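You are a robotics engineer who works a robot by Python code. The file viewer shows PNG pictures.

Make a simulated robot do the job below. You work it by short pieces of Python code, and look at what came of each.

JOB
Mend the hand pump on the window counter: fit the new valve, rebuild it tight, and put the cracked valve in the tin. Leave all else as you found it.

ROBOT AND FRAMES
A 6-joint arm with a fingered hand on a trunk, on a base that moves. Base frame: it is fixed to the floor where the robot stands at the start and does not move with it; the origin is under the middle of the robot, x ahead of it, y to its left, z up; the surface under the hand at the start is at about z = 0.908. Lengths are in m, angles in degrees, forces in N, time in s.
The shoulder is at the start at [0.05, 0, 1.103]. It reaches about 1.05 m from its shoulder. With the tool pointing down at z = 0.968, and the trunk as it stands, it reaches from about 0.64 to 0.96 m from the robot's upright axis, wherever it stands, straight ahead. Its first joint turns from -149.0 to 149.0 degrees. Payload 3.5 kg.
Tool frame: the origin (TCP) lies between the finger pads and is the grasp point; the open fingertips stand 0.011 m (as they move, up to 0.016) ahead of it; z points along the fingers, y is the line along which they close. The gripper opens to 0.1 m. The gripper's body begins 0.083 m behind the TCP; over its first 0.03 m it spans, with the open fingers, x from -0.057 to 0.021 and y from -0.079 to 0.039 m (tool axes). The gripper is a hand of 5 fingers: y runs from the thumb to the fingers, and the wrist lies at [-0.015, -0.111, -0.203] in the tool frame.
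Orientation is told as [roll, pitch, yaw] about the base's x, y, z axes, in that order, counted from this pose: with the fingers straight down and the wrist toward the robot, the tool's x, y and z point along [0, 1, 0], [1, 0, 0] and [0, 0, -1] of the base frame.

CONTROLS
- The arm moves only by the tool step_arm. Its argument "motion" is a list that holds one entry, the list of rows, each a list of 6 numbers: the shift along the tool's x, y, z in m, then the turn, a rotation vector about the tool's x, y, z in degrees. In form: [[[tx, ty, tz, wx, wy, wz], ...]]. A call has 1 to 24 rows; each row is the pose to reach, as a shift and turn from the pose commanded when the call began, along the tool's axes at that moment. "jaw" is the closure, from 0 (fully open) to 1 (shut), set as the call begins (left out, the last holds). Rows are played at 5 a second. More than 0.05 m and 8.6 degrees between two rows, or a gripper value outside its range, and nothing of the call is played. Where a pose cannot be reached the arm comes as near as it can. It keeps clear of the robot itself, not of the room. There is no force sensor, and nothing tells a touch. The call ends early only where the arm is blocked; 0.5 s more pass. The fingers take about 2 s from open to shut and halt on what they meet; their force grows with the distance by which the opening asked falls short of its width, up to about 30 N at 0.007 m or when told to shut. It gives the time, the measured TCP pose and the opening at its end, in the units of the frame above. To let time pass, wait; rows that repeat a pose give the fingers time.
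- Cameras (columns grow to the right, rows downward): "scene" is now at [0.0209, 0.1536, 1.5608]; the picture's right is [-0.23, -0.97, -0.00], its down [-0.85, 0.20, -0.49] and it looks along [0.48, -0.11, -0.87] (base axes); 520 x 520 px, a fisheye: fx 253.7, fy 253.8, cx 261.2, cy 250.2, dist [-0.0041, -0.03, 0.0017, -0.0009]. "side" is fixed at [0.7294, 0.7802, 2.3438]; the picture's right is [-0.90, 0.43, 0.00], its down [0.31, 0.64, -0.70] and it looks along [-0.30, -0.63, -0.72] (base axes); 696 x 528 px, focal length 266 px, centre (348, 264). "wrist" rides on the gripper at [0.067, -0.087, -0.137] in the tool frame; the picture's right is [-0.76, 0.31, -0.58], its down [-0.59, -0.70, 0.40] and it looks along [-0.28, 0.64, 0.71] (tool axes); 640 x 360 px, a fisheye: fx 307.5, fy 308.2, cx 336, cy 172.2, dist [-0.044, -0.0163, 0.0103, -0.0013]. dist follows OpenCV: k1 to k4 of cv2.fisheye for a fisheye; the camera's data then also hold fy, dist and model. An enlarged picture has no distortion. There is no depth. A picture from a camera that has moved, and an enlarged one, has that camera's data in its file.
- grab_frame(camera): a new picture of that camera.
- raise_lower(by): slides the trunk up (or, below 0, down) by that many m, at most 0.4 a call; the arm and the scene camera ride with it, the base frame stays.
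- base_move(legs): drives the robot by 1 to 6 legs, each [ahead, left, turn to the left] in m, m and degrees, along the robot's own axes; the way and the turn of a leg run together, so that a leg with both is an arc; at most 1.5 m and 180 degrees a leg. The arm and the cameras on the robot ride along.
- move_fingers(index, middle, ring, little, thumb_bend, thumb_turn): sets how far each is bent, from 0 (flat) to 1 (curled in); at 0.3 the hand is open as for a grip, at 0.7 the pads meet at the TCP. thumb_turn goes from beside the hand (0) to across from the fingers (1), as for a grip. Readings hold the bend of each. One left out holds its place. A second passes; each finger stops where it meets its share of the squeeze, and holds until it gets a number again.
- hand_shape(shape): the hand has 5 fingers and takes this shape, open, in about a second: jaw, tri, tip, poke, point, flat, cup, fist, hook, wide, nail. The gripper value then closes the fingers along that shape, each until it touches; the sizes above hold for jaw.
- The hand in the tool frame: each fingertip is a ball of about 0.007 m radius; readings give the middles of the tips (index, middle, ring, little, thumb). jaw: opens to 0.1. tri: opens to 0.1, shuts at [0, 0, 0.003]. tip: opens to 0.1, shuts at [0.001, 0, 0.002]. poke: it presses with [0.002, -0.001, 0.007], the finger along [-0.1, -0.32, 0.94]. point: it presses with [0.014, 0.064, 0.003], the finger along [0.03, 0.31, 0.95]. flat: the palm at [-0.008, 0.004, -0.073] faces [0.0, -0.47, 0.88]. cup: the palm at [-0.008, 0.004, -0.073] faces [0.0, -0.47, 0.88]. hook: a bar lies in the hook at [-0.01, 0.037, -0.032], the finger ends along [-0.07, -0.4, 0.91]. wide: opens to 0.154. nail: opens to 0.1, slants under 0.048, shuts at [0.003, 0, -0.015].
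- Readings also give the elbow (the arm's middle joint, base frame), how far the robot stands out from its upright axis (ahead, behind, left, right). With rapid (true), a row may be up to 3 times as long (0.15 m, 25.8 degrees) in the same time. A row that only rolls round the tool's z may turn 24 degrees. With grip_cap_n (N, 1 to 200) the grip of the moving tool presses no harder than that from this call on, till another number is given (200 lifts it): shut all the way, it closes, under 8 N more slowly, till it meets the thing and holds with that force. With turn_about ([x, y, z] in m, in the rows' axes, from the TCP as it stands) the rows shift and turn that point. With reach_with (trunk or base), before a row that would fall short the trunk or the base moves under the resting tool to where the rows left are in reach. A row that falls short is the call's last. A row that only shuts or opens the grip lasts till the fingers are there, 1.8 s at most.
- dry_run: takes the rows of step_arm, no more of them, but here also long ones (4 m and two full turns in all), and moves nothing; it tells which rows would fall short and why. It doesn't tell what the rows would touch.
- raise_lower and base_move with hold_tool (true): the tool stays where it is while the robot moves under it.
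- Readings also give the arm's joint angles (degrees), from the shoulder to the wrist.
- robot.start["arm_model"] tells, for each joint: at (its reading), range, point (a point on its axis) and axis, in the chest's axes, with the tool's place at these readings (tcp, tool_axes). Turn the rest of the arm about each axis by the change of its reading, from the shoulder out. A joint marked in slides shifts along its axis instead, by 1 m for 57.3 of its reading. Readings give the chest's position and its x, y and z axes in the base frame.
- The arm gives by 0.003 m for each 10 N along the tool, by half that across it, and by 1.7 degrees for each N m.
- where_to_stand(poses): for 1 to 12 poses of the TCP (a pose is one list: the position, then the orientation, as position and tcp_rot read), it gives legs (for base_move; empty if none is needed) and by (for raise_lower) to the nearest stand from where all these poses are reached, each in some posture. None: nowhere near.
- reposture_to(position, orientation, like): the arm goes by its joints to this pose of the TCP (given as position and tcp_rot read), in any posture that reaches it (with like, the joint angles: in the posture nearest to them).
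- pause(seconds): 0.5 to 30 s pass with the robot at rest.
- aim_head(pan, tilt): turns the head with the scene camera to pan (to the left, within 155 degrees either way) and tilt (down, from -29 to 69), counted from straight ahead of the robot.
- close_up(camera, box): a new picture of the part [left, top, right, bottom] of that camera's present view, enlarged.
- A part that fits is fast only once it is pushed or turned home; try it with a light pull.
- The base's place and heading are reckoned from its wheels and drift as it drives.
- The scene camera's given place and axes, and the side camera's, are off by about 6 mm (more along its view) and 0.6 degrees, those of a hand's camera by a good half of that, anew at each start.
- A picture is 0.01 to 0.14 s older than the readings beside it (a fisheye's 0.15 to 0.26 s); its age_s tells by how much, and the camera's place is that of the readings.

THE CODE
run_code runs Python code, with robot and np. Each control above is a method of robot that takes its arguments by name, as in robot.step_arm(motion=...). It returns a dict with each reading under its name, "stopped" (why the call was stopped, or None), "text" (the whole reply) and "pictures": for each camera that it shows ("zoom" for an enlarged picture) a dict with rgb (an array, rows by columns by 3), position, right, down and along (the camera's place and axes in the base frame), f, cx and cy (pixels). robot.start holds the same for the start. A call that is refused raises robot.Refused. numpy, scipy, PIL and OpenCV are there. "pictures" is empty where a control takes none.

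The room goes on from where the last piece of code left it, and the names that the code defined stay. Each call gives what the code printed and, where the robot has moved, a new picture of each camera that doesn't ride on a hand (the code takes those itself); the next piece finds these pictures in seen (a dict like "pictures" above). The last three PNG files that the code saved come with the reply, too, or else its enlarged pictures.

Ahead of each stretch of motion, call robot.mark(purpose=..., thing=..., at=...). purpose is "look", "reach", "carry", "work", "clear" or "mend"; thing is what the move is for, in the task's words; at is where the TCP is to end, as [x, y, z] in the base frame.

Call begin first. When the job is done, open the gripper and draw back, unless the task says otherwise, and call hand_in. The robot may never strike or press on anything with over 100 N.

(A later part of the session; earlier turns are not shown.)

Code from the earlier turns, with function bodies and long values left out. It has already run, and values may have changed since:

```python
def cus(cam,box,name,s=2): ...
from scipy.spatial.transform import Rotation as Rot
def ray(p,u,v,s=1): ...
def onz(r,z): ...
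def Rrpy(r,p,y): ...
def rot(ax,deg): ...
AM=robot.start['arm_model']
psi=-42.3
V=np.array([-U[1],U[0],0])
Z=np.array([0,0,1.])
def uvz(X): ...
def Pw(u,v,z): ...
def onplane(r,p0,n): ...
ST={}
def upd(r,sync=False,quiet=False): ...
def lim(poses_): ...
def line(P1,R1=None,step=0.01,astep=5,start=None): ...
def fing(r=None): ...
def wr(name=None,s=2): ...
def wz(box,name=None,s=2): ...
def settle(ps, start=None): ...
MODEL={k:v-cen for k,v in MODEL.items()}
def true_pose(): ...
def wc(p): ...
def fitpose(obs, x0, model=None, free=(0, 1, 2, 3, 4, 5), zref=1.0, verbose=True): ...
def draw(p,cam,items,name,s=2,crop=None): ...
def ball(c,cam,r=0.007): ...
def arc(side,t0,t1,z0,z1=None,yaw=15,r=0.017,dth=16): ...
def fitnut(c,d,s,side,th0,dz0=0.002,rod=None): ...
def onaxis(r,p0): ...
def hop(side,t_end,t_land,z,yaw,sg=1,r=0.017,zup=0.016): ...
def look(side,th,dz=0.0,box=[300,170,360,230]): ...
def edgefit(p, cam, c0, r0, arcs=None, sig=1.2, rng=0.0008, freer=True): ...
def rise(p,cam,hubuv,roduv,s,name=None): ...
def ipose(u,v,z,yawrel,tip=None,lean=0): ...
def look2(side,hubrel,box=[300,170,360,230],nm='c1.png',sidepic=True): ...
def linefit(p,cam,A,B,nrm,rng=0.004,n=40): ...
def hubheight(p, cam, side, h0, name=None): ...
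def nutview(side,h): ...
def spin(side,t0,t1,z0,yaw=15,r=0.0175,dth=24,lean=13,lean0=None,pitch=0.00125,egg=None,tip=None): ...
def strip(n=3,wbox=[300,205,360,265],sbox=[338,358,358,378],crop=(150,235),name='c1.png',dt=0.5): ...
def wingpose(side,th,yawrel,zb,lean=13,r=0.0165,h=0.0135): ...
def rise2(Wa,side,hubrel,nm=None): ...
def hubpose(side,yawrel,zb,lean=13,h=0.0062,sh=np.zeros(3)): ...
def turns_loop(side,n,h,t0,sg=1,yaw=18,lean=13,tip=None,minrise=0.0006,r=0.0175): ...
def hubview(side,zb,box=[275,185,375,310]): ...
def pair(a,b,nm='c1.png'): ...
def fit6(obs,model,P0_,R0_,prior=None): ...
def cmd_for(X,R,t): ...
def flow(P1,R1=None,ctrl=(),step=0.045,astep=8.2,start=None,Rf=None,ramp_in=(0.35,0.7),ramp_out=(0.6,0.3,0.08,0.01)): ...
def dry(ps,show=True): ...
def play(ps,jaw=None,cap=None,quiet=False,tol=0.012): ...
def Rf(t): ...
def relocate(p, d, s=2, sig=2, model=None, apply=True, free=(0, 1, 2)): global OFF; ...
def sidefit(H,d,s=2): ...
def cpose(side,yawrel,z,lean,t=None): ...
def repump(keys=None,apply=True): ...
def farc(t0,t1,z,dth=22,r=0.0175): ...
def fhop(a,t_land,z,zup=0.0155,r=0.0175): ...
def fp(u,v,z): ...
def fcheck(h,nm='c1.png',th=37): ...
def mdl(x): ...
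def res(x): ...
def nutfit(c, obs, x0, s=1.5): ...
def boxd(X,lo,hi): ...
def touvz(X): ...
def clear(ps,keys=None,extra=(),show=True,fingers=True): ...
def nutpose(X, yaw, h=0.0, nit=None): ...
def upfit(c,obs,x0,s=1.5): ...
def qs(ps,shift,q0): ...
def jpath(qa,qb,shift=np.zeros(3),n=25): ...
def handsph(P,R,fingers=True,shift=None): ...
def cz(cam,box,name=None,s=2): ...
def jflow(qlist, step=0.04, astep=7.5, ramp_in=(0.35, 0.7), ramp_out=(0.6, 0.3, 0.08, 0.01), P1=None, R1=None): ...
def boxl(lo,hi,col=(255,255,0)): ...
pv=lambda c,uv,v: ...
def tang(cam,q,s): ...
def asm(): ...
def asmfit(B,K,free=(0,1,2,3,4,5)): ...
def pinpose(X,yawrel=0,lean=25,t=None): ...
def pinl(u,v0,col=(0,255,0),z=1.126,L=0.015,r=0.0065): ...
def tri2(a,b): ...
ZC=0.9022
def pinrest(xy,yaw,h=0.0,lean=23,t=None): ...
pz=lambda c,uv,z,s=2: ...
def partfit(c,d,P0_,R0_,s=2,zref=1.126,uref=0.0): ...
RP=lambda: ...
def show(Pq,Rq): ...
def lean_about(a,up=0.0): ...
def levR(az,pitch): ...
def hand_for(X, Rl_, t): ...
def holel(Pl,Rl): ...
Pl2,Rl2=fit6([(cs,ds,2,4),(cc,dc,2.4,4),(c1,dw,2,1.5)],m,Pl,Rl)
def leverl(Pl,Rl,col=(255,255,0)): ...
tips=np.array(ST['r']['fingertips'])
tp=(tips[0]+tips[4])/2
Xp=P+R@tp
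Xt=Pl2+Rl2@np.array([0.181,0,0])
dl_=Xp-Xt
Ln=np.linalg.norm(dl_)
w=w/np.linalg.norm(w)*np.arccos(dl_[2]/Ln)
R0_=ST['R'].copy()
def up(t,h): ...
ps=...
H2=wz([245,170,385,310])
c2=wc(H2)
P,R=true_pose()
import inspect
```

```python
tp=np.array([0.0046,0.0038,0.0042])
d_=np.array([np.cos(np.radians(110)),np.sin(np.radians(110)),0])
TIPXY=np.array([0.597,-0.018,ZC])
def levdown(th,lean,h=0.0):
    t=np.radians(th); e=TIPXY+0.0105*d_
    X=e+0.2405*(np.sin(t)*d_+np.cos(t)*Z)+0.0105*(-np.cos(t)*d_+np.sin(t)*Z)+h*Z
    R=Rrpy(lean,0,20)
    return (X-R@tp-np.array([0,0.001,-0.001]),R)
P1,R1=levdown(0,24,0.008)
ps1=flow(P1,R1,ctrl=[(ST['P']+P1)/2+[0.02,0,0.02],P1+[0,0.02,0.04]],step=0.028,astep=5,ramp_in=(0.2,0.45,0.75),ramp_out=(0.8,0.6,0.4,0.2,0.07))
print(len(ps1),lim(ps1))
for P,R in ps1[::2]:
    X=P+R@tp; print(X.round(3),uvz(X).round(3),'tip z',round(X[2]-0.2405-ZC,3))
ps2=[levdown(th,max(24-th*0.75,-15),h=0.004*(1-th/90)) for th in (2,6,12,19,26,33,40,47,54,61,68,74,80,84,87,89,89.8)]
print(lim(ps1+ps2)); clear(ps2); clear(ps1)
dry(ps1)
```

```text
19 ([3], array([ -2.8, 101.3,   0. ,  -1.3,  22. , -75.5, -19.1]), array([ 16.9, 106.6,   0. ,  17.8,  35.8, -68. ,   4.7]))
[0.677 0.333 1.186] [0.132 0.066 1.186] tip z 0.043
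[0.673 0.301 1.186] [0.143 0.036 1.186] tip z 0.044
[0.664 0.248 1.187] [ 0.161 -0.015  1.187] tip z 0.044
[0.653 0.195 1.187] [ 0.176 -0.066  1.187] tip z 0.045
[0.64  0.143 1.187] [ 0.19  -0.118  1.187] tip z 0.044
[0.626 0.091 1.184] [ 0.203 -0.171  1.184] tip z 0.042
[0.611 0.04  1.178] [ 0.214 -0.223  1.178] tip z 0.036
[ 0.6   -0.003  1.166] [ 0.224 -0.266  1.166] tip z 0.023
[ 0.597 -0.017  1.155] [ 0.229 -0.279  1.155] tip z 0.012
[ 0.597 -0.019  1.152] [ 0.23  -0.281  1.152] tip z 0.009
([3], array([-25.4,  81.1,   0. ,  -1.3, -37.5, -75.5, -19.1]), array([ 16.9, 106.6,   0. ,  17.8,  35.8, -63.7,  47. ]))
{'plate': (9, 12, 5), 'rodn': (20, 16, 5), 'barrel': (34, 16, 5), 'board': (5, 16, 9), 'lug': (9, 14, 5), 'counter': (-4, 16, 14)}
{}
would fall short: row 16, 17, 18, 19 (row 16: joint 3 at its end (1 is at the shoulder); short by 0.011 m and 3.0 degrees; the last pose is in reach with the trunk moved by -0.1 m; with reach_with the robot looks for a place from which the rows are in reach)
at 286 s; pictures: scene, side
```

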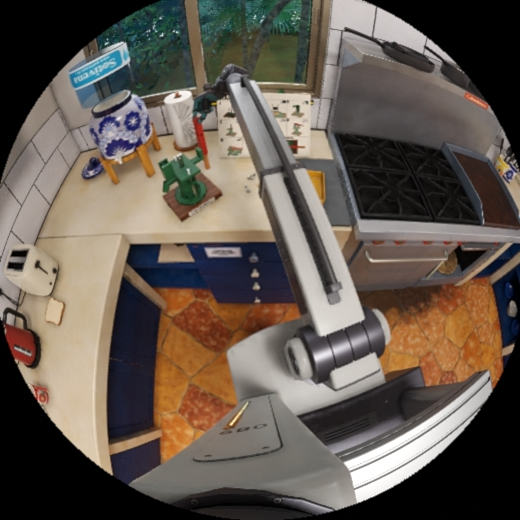

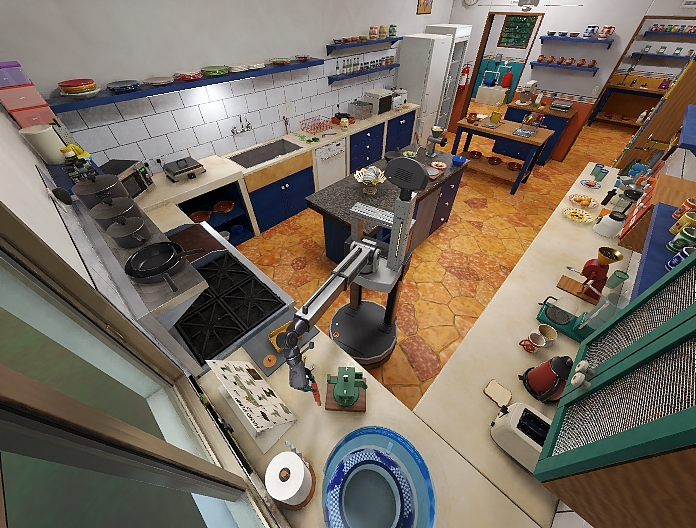

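```python
AZ=116
d_=np.array([np.cos(np.radians(AZ)),np.sin(np.radians(AZ)),0])
TIPXY=np.array([0.628,-0.004,ZC])
def levdown(th,lean,h=0.0):
    t=np.radians(th); e=TIPXY+0.0105*d_
    X=e+0.2405*(np.sin(t)*d_+np.cos(t)*Z)+0.0105*(-np.cos(t)*d_+np.sin(t)*Z)+h*Z
    R=Rrpy(0,0,AZ-90)@rot([0,1,0],lean)
    return (X-R@tp-np.array([0,0.001,-0.001]),R)
print(np.round(Rrpy(24,0,26)-Rrpy(0,0,26)@rot([0,1,0],24),3).max())
P1,R1=levdown(0,24,0.008)
ps1=flow(P1,R1,ctrl=[(ST['P']+P1)/2+[0.02,0,0.02],P1+[0,0.02,0.04]],step=0.028,astep=5,ramp_in=(0.2,0.45,0.75),ramp_out=(0.8,0.6,0.4,0.2,0.07))
print(len(ps1),lim(ps1))
for P,R in ps1[::3]:
    X=P+R@tp; print(X.round(3),uvz(X).round(3),'tip z',round(X[2]-0.2405-ZC,3))
ps2=[levdown(th,max(24-th*0.9,0),h=0.004*(1-th/90)) for th in (2,6,12,19,26,33,40,47,54,61,68,74,80,84,87,89,89.8)]
print(lim(ps1+ps2)); clear(ps2); clear(ps1); print(ps2[-1][0],uvz(ps2[-1][0]))
print(AM['range'])
```

```text
0.0
18 ([], array([ -2.8, 101.3,   0. ,   1.2,  26.3, -75.5, -19.2]), array([ 17.7, 105.4,   0. ,  17.8,  35.8, -69.5,  -2.4]))
[0.678 0.333 1.186] [0.132 0.066 1.186] tip z 0.043
[0.674 0.273 1.187] [0.157 0.012 1.187] tip z 0.044
[0.664 0.193 1.187] [ 0.188 -0.063  1.187] tip z 0.045
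[0.651 0.113 1.185] [ 0.214 -0.14   1.185] tip z 0.042
[0.635 0.034 1.175] [ 0.237 -0.216  1.175] tip z 0.032
[ 0.628 -0.002  1.156] [ 0.249 -0.252  1.156] tip z 0.013
([], array([-19.5,  80.7,   0. ,   1. , -22. , -75.5, -19.2]), array([ 17.7, 105.4,   0. ,  17.8,  35.8, -49.3,  38. ]))
{'plate': (21, 12, 5), 'rodn': (44, 16, 5), 'barrel': (42, 16, 8), 'board': (5, 16, 9), 'lug': (32, 14, 5), 'counter': (-3, 16, 14)}
{}
[0.5166 0.2148 0.9187] [ 0.0473 -0.1144  0.9187]
[[-147.0, 147.0], [38.0, 138.0], [0.0, 0.0], [0.0, 19.0], [-164.0, 164.0], [-115.0, 115.0], [-172.0, 172.0]]
at 286 s; pictures: none, as the robot has not moved
```

```python
AZ=120
d_=np.array([np.cos(np.radians(AZ)),np.sin(np.radians(AZ)),0])
TIPXY=np.array([0.632,-0.004,ZC])
P1,R1=levdown(0,24,0.008)
ps1=flow(P1,R1,ctrl=[(ST['P']+P1)/2+[0.02,0,0.02],P1+[0,0.02,0.04]],step=0.028,astep=5,ramp_in=(0.2,0.45,0.75),ramp_out=(0.8,0.6,0.4,0.2,0.07))
ps2=[levdown(th,max(24-th*0.9,0),h=0.004*(1-th/90)) for th in (2,6,12,19,26,33,40,47,54,61,68,74,80,84,87,89,89.8)]
print(lim(ps1+ps2)); clear(ps2)
robot.mark(purpose='carry',thing='pump lever',at=ps2[-1][0].round(3).tolist())
play(ps1); print(ST['r']['fingertips'])
a=wr('c.png',1.5); b=cz('side',[270,320,370,410],'a.png',1.5); c=cz('scene',[170,110,320,260],'b.png',1.5)
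```

```text
([], array([-19.1,  80.5,   0. ,   1.2, -19.3, -76.5, -19.2]), array([ 18.6, 105.1,   0. ,  17.8,  35.9, -47.5,  32.8]))
{'plate': (30, 12, 5), 'rodn': (49, 16, 8), 'barrel': (50, 16, 8), 'board': (14, 16, 9), 'lug': (37, 14, 5), 'counter': (-3, 16, 14)}
t 290.1 stop None pos [ 0.6312 -0.0135  1.1563] rpy [23.9, 0.2, 30.4] gap 0.0183 err mm [-0.5 -1.5  2.6] deg [-0.19  0.12  0.4 ] q [ 18.5 104.1   0.    2.1  28.8 -72.1  -6.9] chest z 1.2108
[[0.006, 0.0205, 0.0044], [-0.01, -0.0176, -0.0298], [-0.0228, -0.0228, -0.0403], [-0.0335, -0.0199, -0.0482], [0.0029, -0.0123, 0.0029]]
at 290 s; pictures: scene, side, c.png, a.png, b.png
```

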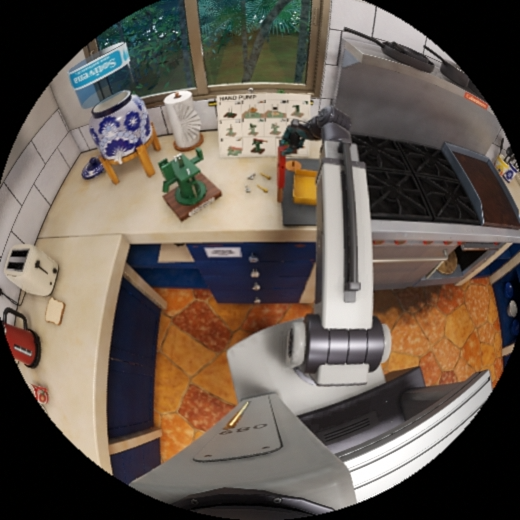

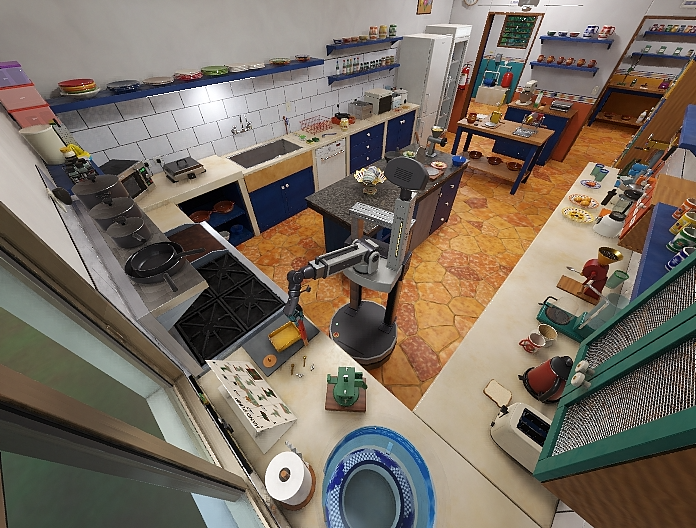

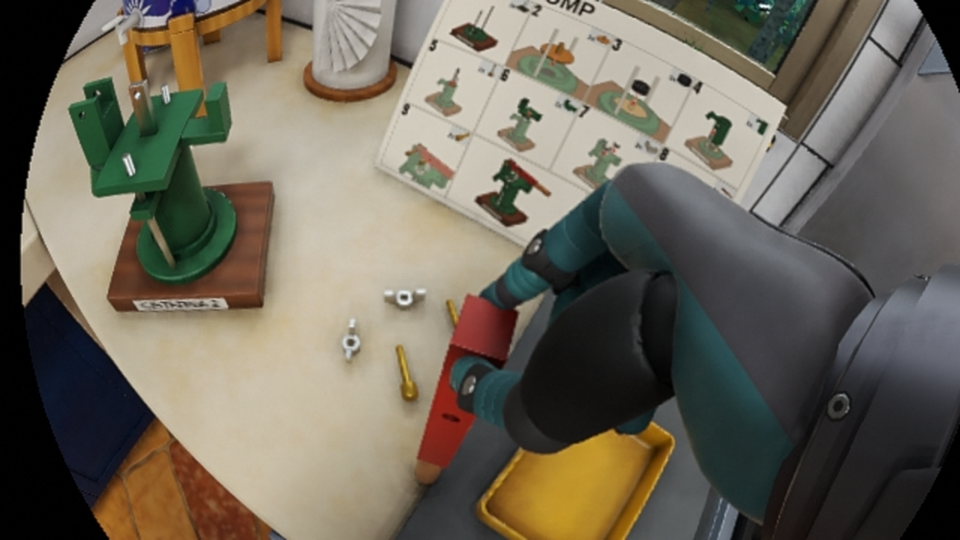

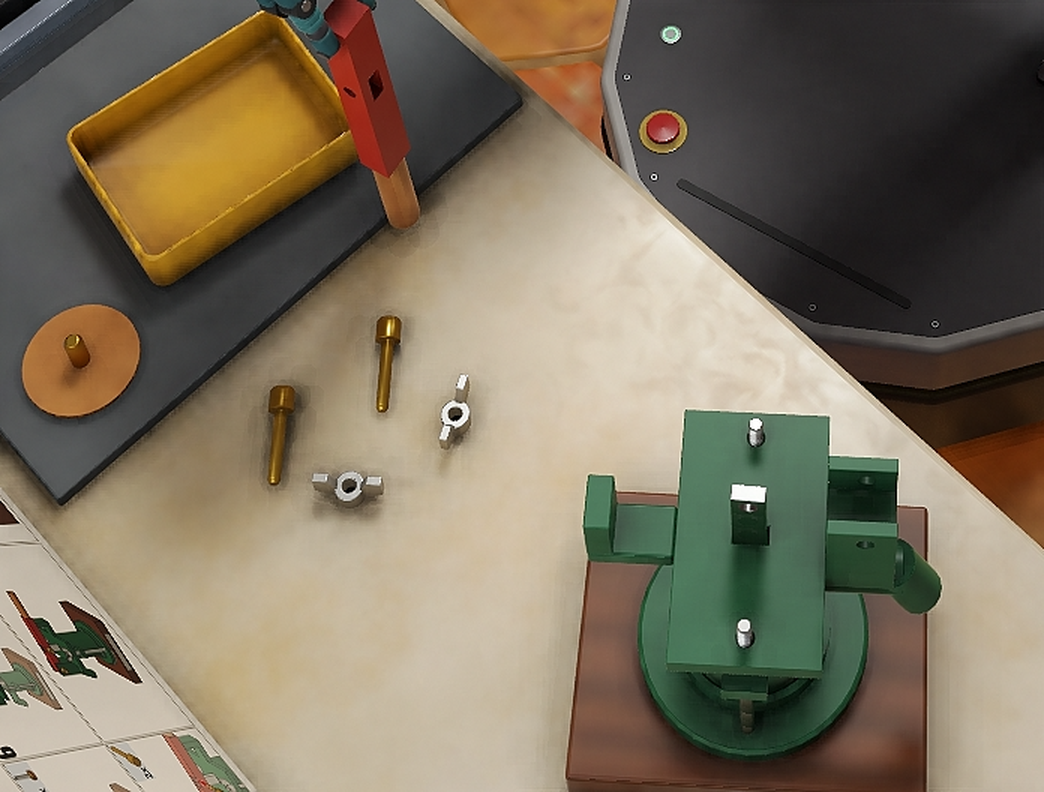

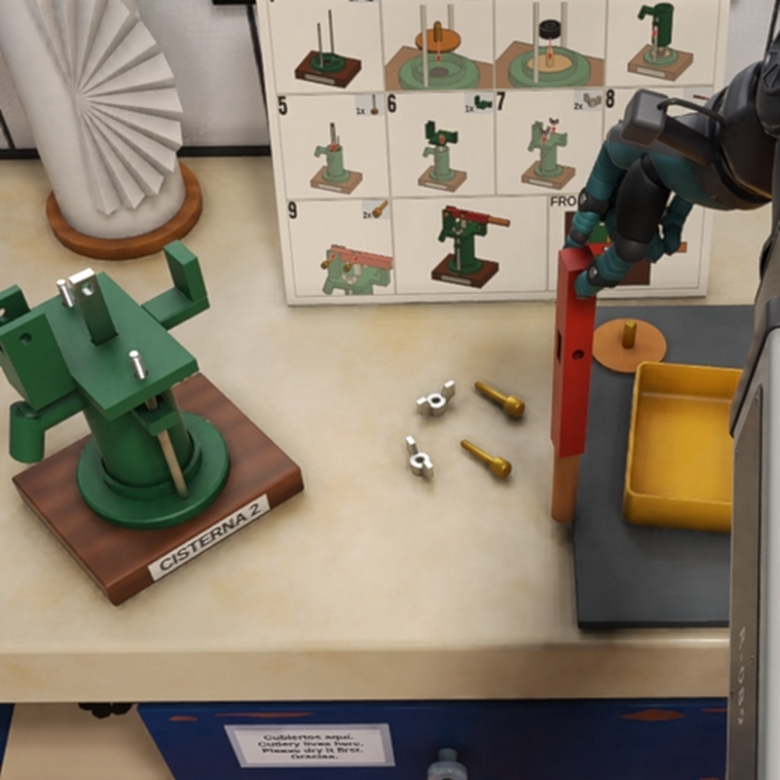

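```python
ps2=[levdown(th,max(24-th*0.9,0),h=0.002*(1-th/90)) for th in (1.5,5,10,16,23,30,37,44,51,58,65,72,78,83,86.5,88.5,89.3)]
play(ps2); print(ST['r']['fingertips'])
a=wr('c.png',1.5); b=cz('side',[290,330,370,400],'a.png',1.5); c=cz('scene',[170,140,300,250],'b.png',1.5)
```

```text
t 294.6 stop None pos [0.5039 0.2062 0.9197] rpy [0.0, 0.4, 30.1] gap 0.0167 err mm [-1.7 -0.2 -1.2] deg [-0.2   0.35  0.1 ] q [-19.1  80.8   0.    3.3 -18.8 -48.2  32.3] chest z 1.2101
[[0.006, 0.0205, 0.0044], [-0.01, -0.0176, -0.0298], [-0.0228, -0.0228, -0.0403], [-0.0335, -0.0199, -0.0482], [0.0053, -0.0107, 0.002]]
at 295 s; pictures: scene, side, c.png, a.png, b.png
```

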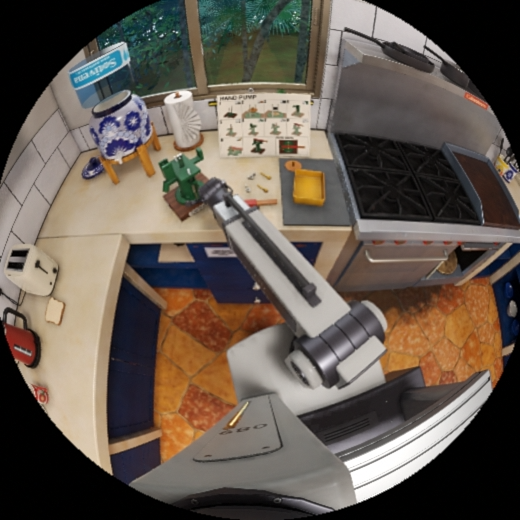

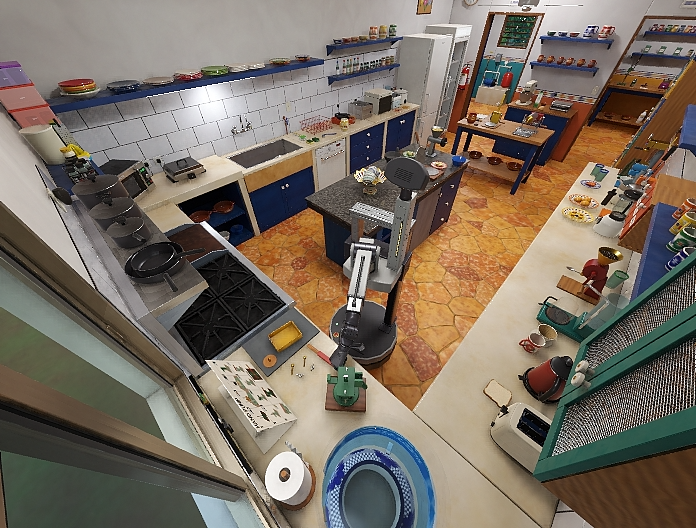

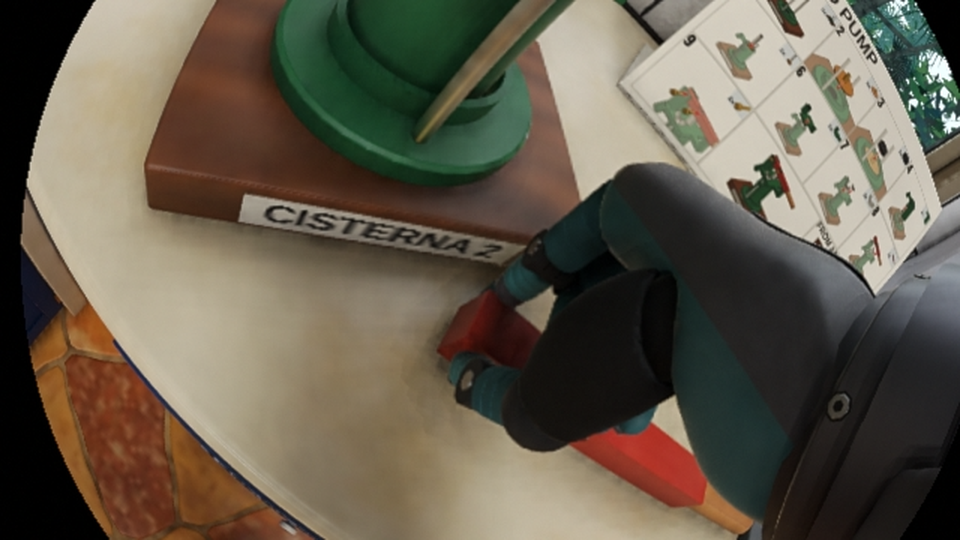

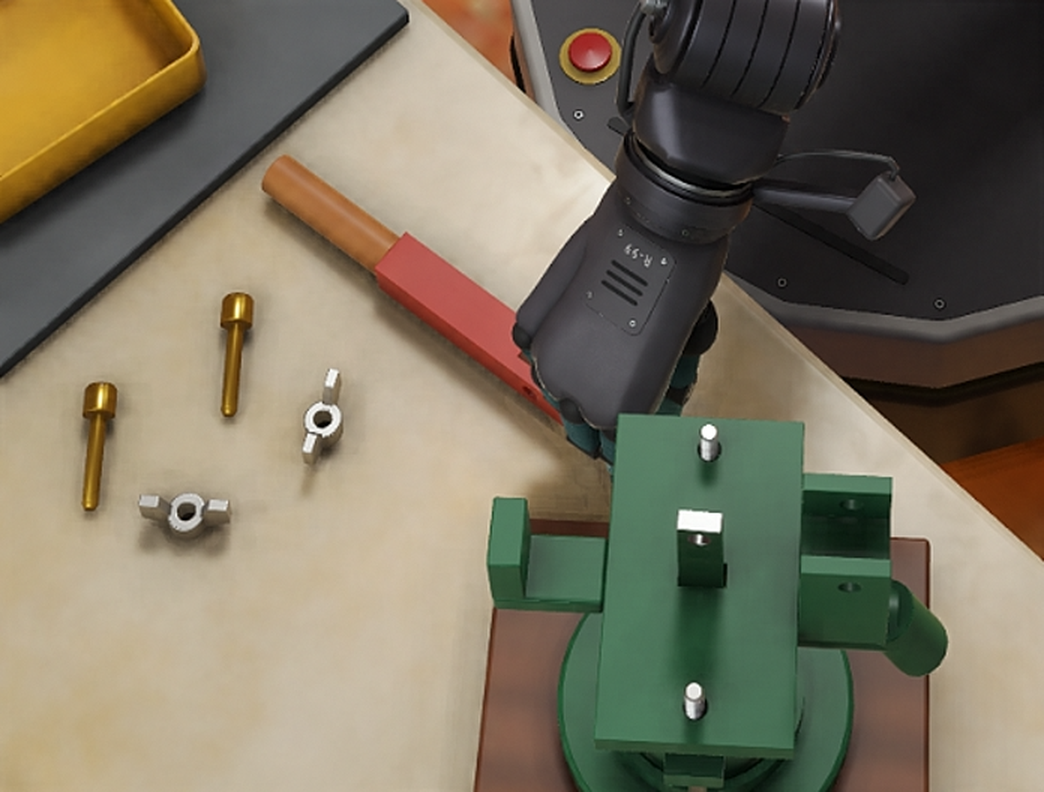

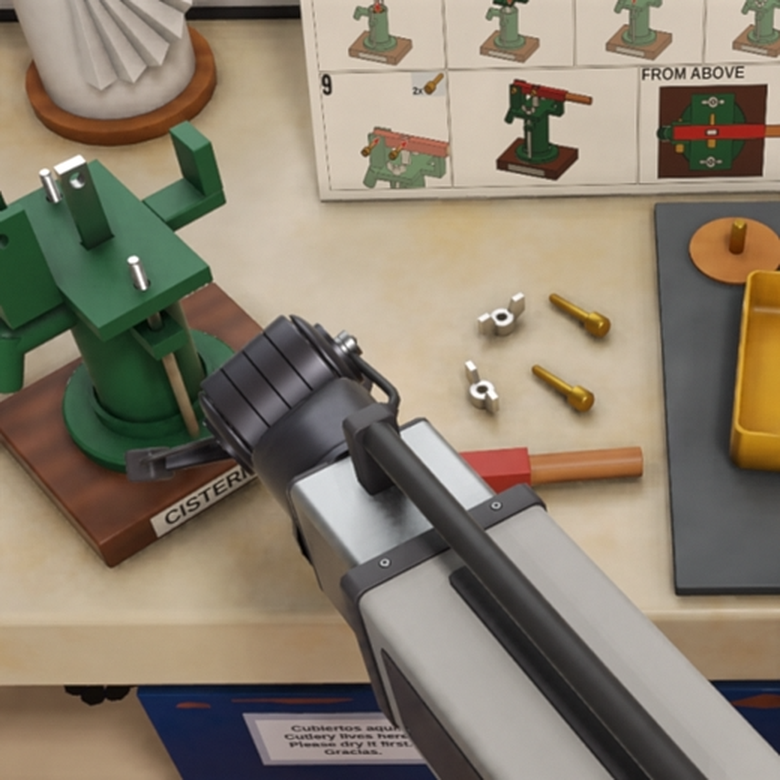

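```python
print({k:np.round(v,4).tolist() for k,v in MODEL.items()})
a=cz('scene',[216,110,266,160],'a.png',1.8)
b=cz('side',[328,360,366,392],'b.png',1.5)
```

```text
{'base_hf': [0.0995, 0.0789, 0.9301], 'base_hn': [0.0997, -0.0773, 0.9302], 'base_pf': [-0.0979, 0.0785, 0.9302], 'base_pn': [-0.0975, -0.0782, 0.9302], 'cardl': [0.2195, 0.1594, 0.905], 'forkn': [-0.0754, -0.0198, 1.1376], 'lev_hf': [0.0992, 0.0117, 1.137], 'lev_hn': [0.0993, -0.0115, 1.137], 'lev_pf': [-0.0714, 0.0119, 1.137], 'lev_pn': [-0.0715, -0.0117, 1.137], 'mat1': [0.2852, -0.3158, 0.9125], 'mat2': [0.4554, 0.021, 0.9126], 'mat3': [0.686, -0.0954, 0.9125], 'pl_hf': [0.0395, 0.0654, 1.0799], 'pl_hn': [0.0395, -0.0656, 1.0798], 'pl_pf': [-0.0394, 0.0654, 1.0798], 'pl_pn': [-0.039, -0.0656, 1.0797], 'rodf': [-0.0001, 0.0516, 1.0983], 'rodn': [0.0001, -0.0516, 1.0984], 'slot_hn': [0.0124, -0.0046, 1.137], 'slot_pf': [-0.0125, 0.0046, 1.1368], 'stem': [0.4838, -0.0593, 0.9413], 'wf_h': [0.0164, 0.0516, 1.1033], 'wf_p': [-0.0163, 0.0517, 1.1025], 'wn_h': [0.0162, -0.0518, 1.1033], 'wn_p': [-0.0166, -0.0518, 1.1032], 'lug_ht': [0.0117, -0.0655, 1.0455], 'lug_hb': [0.0117, -0.0655, 1.034], 'lug_pb': [-0.0117, -0.0655, 1.034], 'lug_pt': [-0.0117, -0.0655, 1.0455], 'plb_hn': [0.0395, -0.0656, 1.0685], 'plb_pn': [-0.0393, -0.0656, 1.0685], 'fk_pn': [-0.0748, -0.0195, 1.138], 'fk_pni': [-0.0748, -0.0127, 1.138], 'fk_hn': [-0.0399, -0.0195, 1.138], 'fk_hni': [-0.0399, -0.0127, 1.138], 'fk_pf': [-0.0748, 0.0195, 1.138], 'fk_pfi': [-0.0748, 0.0127, 1.138], 'fk_hf': [-0.0399, 0.0195, 1.138], 'fk_hfi': [-0.0399, 0.0127, 1.138], 'slot_hf': [0.0125, 0.0046, 1.137], 'slot_pn': [-0.0125, -0.0046, 1.137], 'levb_pn': [-0.0715, -0.0117, 1.1155], 'lh_piv': [-0.06, -0.0117, 1.1263], 'lh_rod': [0.0, -0.0117, 1.1263], 'levb_pf':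 [-0.0715, 0.0117, 1.1155], 'levb_hn': [0.0993, -0.0117, 1.1155], 'levb_hf': [0.0993, 0.0117, 1.1155], 'lh_pivf': [-0.06, 0.0117, 1.1263], 'lh_rodf': [0.0, 0.0117, 1.1263]}
at 295 s; pictures: a.png, b.png
```

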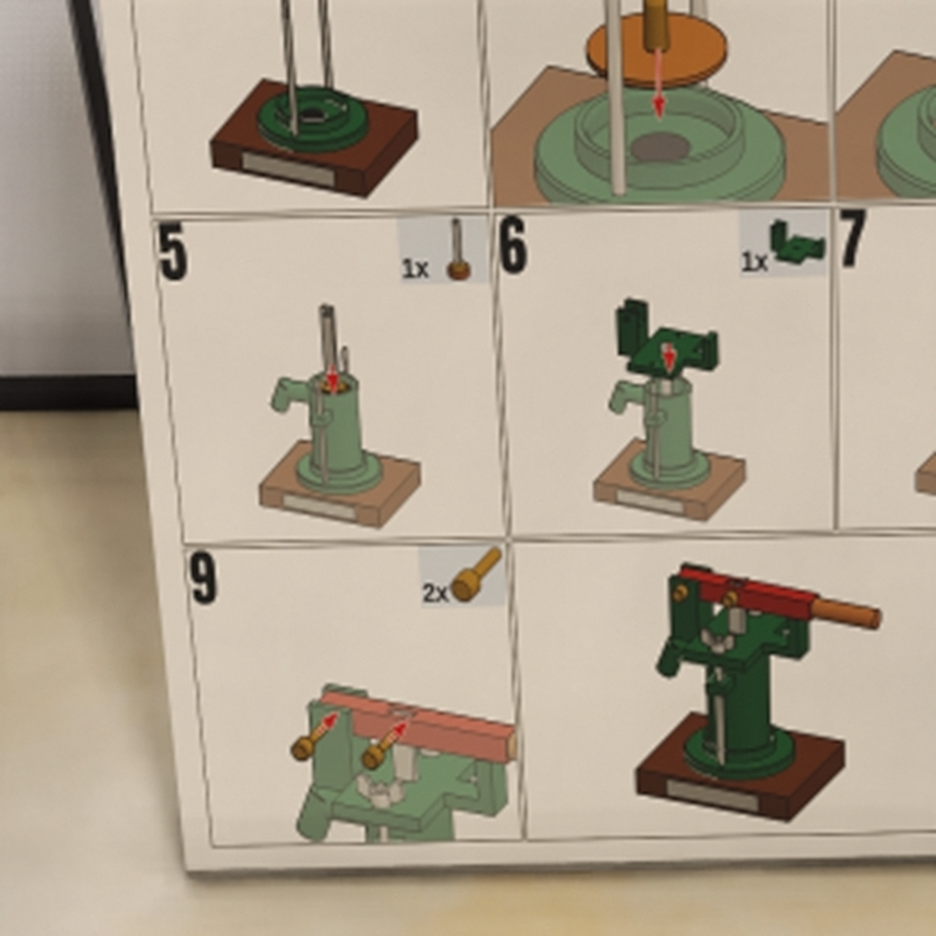

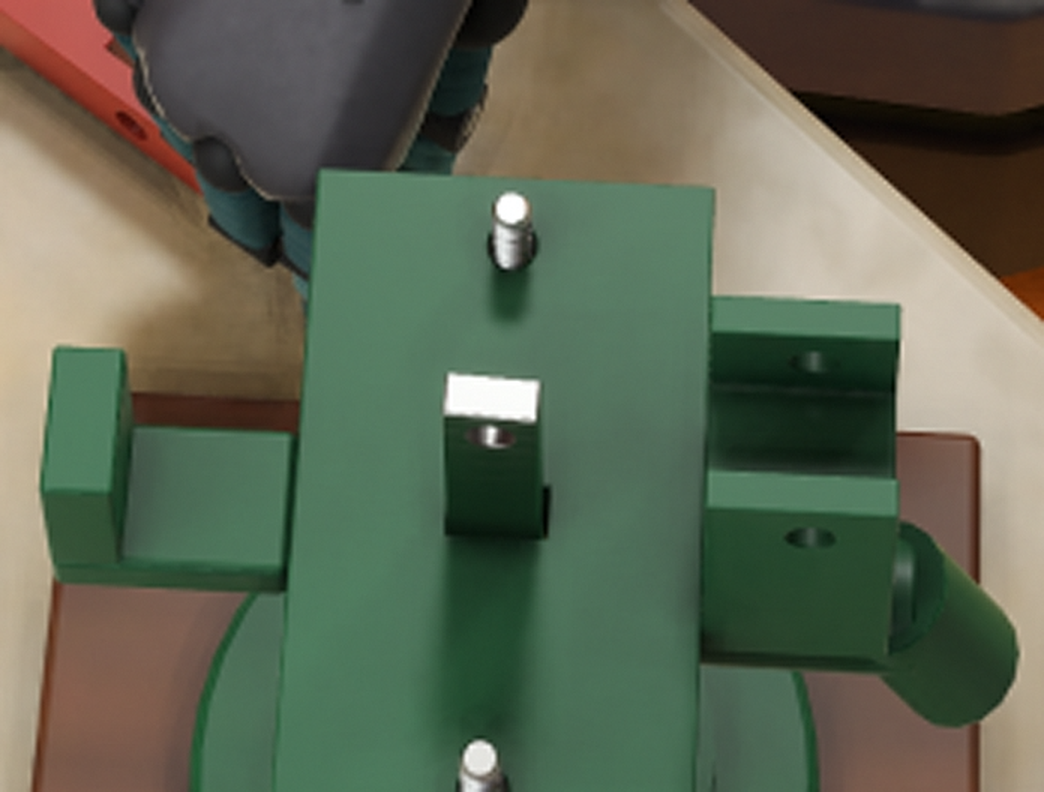

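```python
robot.mark(purpose='clear',thing='pump lever',at=(ST['P']+[0,0,0.08]).round(3).tolist())
r=upd(robot.move_fingers(index=0.53,thumb_bend=0.58)); fing()
LEVPARK=(ST['P'].copy(),ST['R'].copy())
Rp=Rrpy(0,0,psi+90)
TR=np.array([0.0045,0.0,0.003])
Pp,_=cmd_for(Pw(0.001,0.001,1.1268+0.032),Rp,TR)
ps=flow(Pp,Rp,ctrl=[ST['P']+[-0.005,-0.02,0.2],Pw(0.02,-0.11,1.23),Pp+[0,0,0.04]],step=0.04)
print(len(ps),lim(ps)); o=clear(ps)
if min(v[0] for k,v in o.items() if k!='counter')>0.008:
    robot.mark(purpose='reach',thing='piston rod',at=Pp.round(3).tolist())
    play(ps); fing()
    a=wr('c.png',1.5); wA=wz([215,130,405,320],'a.png',1.5); b=cz('side',[290,330,370,400],'b.png',1.5)
```

```text
t 295.8 stop None pos [0.5044 0.2064 0.9202] rpy [0.0, 0.3, 30.1] gap 0.0423 err mm [-1.2  0.  -0.7] deg [-0.15  0.26  0.1 ] q [-19.1  80.9   0.    3.3 -18.7 -48.1  32.1] chest z 1.2101
gap 0.0423 bend [0.48, 0.92, 0.95, 0.96, 0.54, 0.97] tips [[5.5, 32.7, 5.0], [-10.0, -17.6, -29.8], [-22.8, -22.8, -40.3], [-33.5, -19.9, -48.2], [5.6, -24.6, 3.2]]
14 ([], array([-18.9,  82. ,   0. ,   2.5, -18.2, -70.2,  -9.1]), array([-17.9, 107.2,   0. ,  10.8,   5.7, -48.8,  31.1]))
{'fork': (32, 13, 14), 'plate': (22, 3, 8), 'rodn': (48, 4, 9), 'barrel': (52, 0, 8), 'board': (24, 0, 9), 'stop': (48, 13, 14), 'prod': (11, 13, 14), 'lug': (38, 0, 5), 'counter': (11, 0, 14)}
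t 299.0 stop None pos [0.5319 0.3342 1.1626] rpy [0.0, 0.0, 61.7] gap 0.0441 err mm [-3.4  1.4 -1.4] deg [0.   0.   0.25] q [-18.3 103.5   0.   10.8   5.8 -67.   -9.2] chest z 1.2101
gap 0.0441 bend [0.47, 0.92, 0.95, 0.96, 0.54, 0.97] tips [[6.0, 34.5, 5.0], [-10.0, -17.6, -29.8], [-22.8, -22.8, -40.3], [-33.5, -19.9, -48.2], [5.6, -24.6, 3.2]]
at 299 s; pictures: scene, side, c.png, a.png, b.png
```

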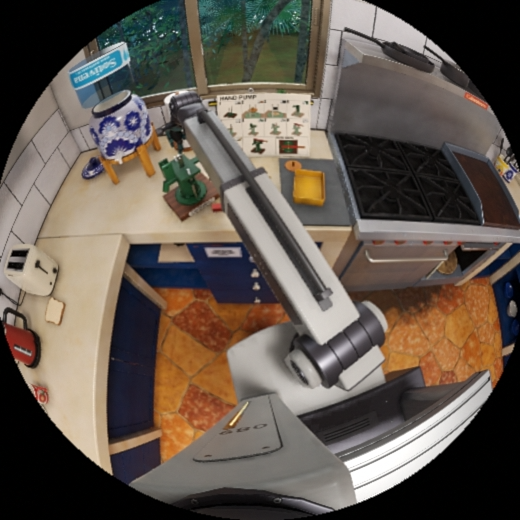

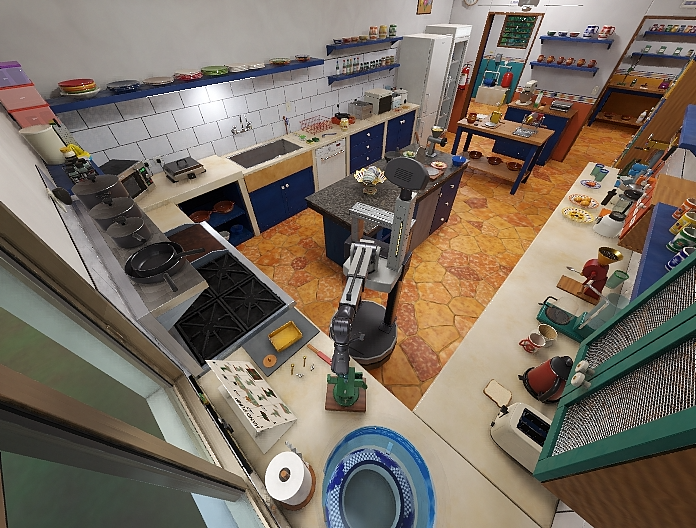

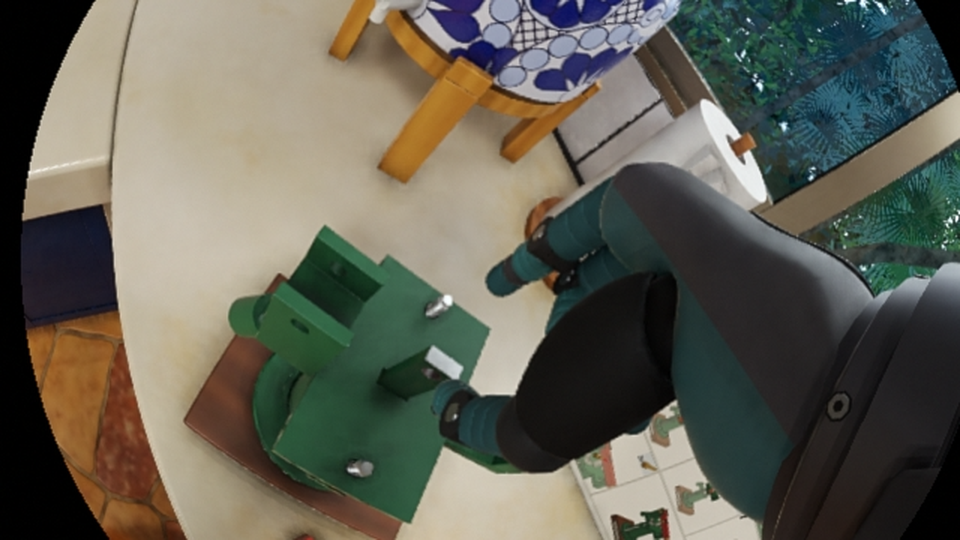

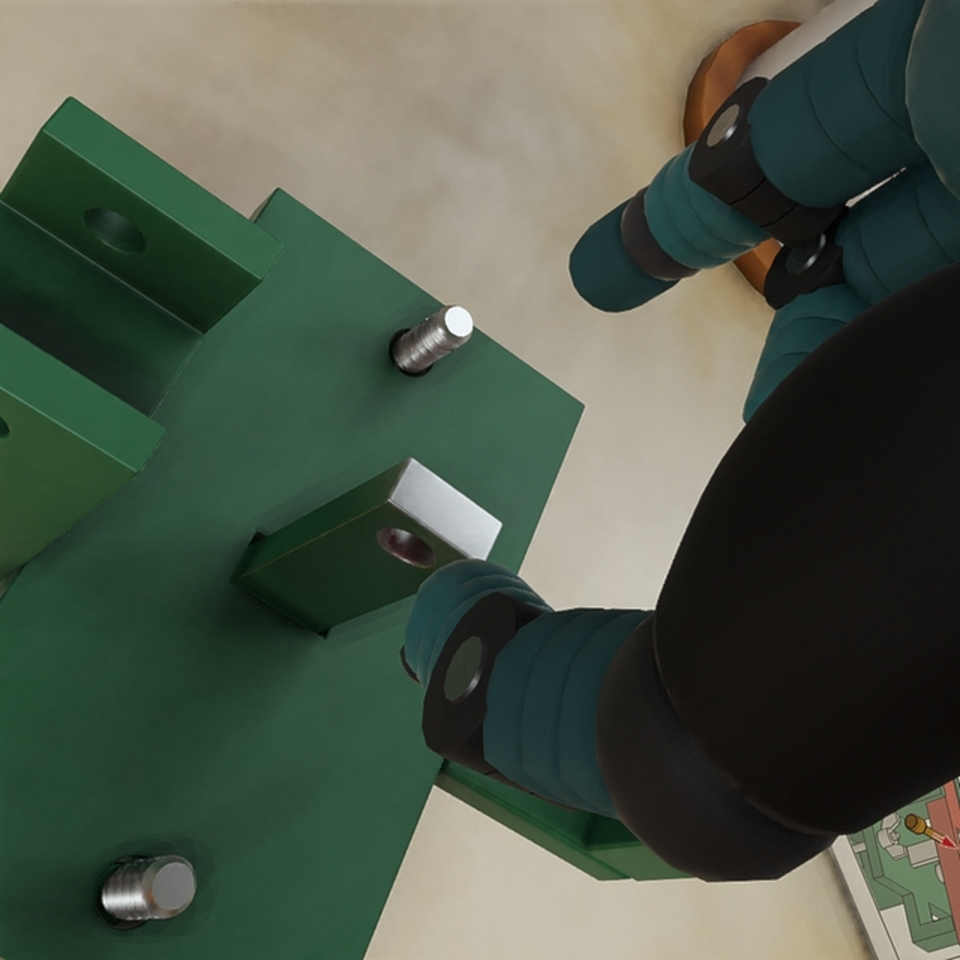

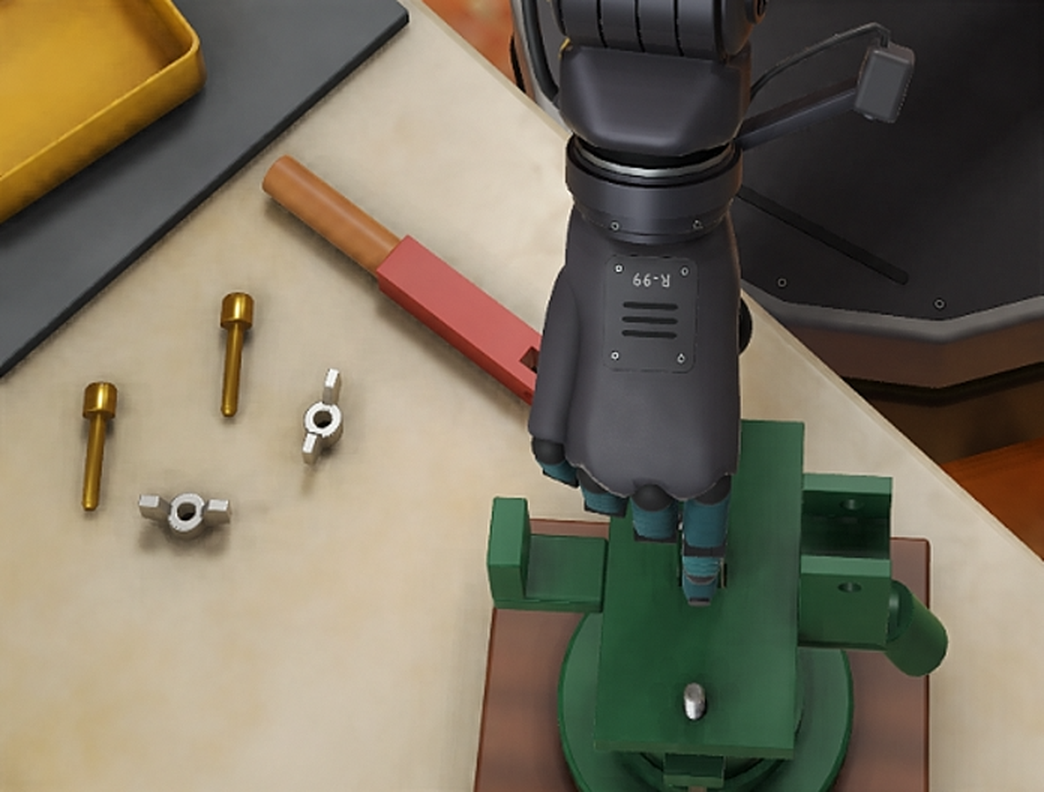

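```python
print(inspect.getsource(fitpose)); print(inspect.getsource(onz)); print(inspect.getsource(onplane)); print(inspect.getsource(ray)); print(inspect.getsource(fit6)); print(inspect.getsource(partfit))
d={'rodf':(459,321),'rodn':(173,884),'pl_pf':(277,187),'pl_hf':(585,405),'fk_pf':(71,96),'fk_pfi':(42,132),'fk_hf':(283,243),'fk_hfi':(262,281),'fk_hni':(165,430),'fk_hn':(138,472)}
relocate(wA,d,s=1.5)
cam=wc(wA)
for uv in [(411,458),(388,498),(502,523)]: print((uvz(onz(ray(cam,uv,1.5),1.135))*1000).round(1))
for uv in [(459,321),(173,884)]: print((uvz(onz(ray(cam,uv,1.5),1.0984))*1000).round(1))
for uv in [(258,531),(230,580),(326,640)]: print('slot',(uvz(onz(ray(cam,uv,1.5),1.0798))*1000).round(1))
```

```text
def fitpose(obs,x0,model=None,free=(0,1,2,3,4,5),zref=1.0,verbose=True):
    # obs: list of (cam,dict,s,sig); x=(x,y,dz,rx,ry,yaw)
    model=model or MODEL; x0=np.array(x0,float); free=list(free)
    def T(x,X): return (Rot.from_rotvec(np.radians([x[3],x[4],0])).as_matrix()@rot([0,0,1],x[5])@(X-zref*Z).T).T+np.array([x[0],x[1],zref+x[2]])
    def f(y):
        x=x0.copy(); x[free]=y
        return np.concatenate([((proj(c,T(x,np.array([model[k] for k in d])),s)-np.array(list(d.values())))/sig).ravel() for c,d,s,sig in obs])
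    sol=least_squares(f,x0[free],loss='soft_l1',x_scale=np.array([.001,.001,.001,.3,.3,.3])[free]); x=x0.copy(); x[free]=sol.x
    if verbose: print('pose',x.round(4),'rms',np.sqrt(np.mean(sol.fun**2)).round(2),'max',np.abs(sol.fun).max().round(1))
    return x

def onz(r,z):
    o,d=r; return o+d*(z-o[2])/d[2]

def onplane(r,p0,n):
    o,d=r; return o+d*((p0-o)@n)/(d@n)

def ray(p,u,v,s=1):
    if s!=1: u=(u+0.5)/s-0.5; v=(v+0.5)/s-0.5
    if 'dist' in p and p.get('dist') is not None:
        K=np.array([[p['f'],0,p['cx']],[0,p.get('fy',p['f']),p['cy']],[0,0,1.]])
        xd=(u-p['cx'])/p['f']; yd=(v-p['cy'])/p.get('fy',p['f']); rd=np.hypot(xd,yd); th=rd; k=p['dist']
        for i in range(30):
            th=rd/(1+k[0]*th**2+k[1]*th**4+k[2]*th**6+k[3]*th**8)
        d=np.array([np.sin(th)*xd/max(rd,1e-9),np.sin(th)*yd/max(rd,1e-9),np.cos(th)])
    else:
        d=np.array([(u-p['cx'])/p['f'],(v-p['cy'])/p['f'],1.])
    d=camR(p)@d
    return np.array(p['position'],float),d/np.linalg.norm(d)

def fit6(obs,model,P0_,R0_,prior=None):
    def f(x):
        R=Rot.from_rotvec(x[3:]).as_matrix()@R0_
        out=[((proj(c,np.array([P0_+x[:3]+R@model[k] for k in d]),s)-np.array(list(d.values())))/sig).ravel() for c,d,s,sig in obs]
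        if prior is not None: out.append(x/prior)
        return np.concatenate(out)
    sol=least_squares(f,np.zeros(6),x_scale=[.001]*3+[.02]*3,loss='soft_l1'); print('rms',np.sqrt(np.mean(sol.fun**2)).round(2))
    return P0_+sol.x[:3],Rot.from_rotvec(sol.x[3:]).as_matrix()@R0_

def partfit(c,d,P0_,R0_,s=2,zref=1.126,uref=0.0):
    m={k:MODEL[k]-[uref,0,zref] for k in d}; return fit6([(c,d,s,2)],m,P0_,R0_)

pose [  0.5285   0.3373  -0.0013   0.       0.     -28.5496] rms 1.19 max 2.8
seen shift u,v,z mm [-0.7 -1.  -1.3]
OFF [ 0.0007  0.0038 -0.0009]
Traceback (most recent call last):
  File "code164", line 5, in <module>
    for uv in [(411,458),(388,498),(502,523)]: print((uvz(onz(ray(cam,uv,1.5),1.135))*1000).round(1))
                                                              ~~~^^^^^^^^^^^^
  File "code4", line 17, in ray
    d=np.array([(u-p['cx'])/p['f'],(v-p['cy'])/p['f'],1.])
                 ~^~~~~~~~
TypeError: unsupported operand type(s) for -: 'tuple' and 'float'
at 299 s; pictures: none, as the robot has not moved
```

```python
cam=wc(wA)
for uv in [(411,458),(388,498),(502,523)]: print((uvz(onz(ray(cam,*uv,1.5),1.135))*1000).round(1))
for uv in [(459,321),(173,884)]: print((uvz(onz(ray(cam,*uv,1.5),1.0984))*1000).round(1))
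for uv in [(258,531),(230,580),(326,640)]: print('slot',(uvz(onz(ray(cam,*uv,1.5),1.0798))*1000).round(1))
for uv in [(277,187),(585,405)]: print('pl',(uvz(onz(ray(cam,*uv,1.5),1.0798))*1000).round(1))
v0=uvz(onz(ray(cam,388,498,1.5),1.135))[1]
print('hole',(uvz(onplane(ray(cam,406,546,1.5),Pw(0,v0,1.12),V))*1000).round(1))
draw(wA,cam,[([true_pose()[0]+true_pose()[1]@np.array(t)],(255,255,0)) for t in ST['r']['fingertips']],'a.png',1.5)
```

```text
[  -7.6    4.4 1135. ]
[  -8.1   -2.8 1135. ]
[   9.6    3.8 1135. ]
[   0.7   52.5 1098.4]
[   0.5  -50.9 1098.4]
slot [  -9.     5.3 1079.8]
slot [  -9.1   -4.4 1079.8]
slot [  11.    -4.7 1079.8]
pl [ -39.3   65.5 1079.8]
pl [  40.1   66.1 1079.8]
hole [   1.    -2.8 1125. ]
at 299 s; pictures: a.png
```

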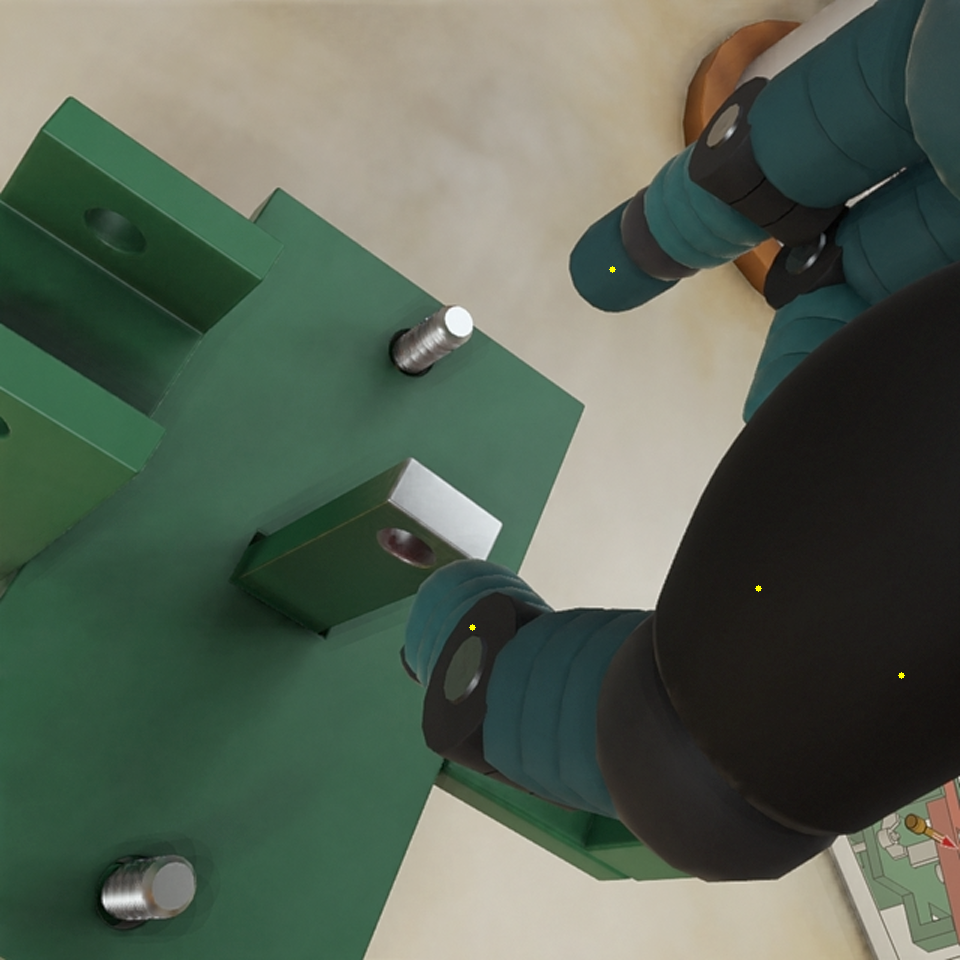

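```python
TR=np.array([0.005,0.0,0.003])
Pg,_=cmd_for(Pw(0.001,0.0008,1.1252),Rp,TR)
ps=settle(line(Pg,Rp,step=0.014))
clear(ps,keys=['fork','stop','rodn','rodf','plate'])
robot.mark(purpose='reach',thing='piston rod',at=Pg.round(3).tolist())
play(ps)
r=upd(robot.move_fingers(index=0.75,thumb_bend=0.695,thumb_turn=0.95)); fing()
wB=wz([255,130,405,280],'a.png',1.5); b=cz('side',[328,355,366,392],'b.png',1.2)
```

```text
{'fork': (28, 4, 14), 'stop': (30, 4, 14), 'rodn': (43, 4, 14), 'rodf': (42, 4, 14), 'plate': (33, 4, 14)}
t 300.2 stop None pos [0.5338 0.3323 1.1287] rpy [0.0, 0.0, 61.7] gap 0.0441 err mm [-0.8  0.4 -0.4] deg [0.   0.   0.25] q [-18.2 100.7   0.   10.4   6.  -64.1  -9.6] chest z 1.2101
t 301.4 stop None pos [0.5331 0.3342 1.1275] rpy [0.0, 0.1, 61.7] gap 0.0019 err mm [-1.5  2.3 -1.6] deg [-0.09  0.05  0.25] q [-18.2 100.6   0.   10.4   6.  -64.1  -9.5] chest z 1.2101
gap 0.0019 bend [0.72, 0.92, 0.95, 0.96, 0.69, 0.99] tips [[5.5, 4.6, 0.7], [-10.0, -17.6, -29.8], [-22.8, -22.8, -40.3], [-33.5, -19.9, -48.2], [4.8, -13.2, 3.9]]
at 301 s; pictures: scene, side, a.png, b.png
```

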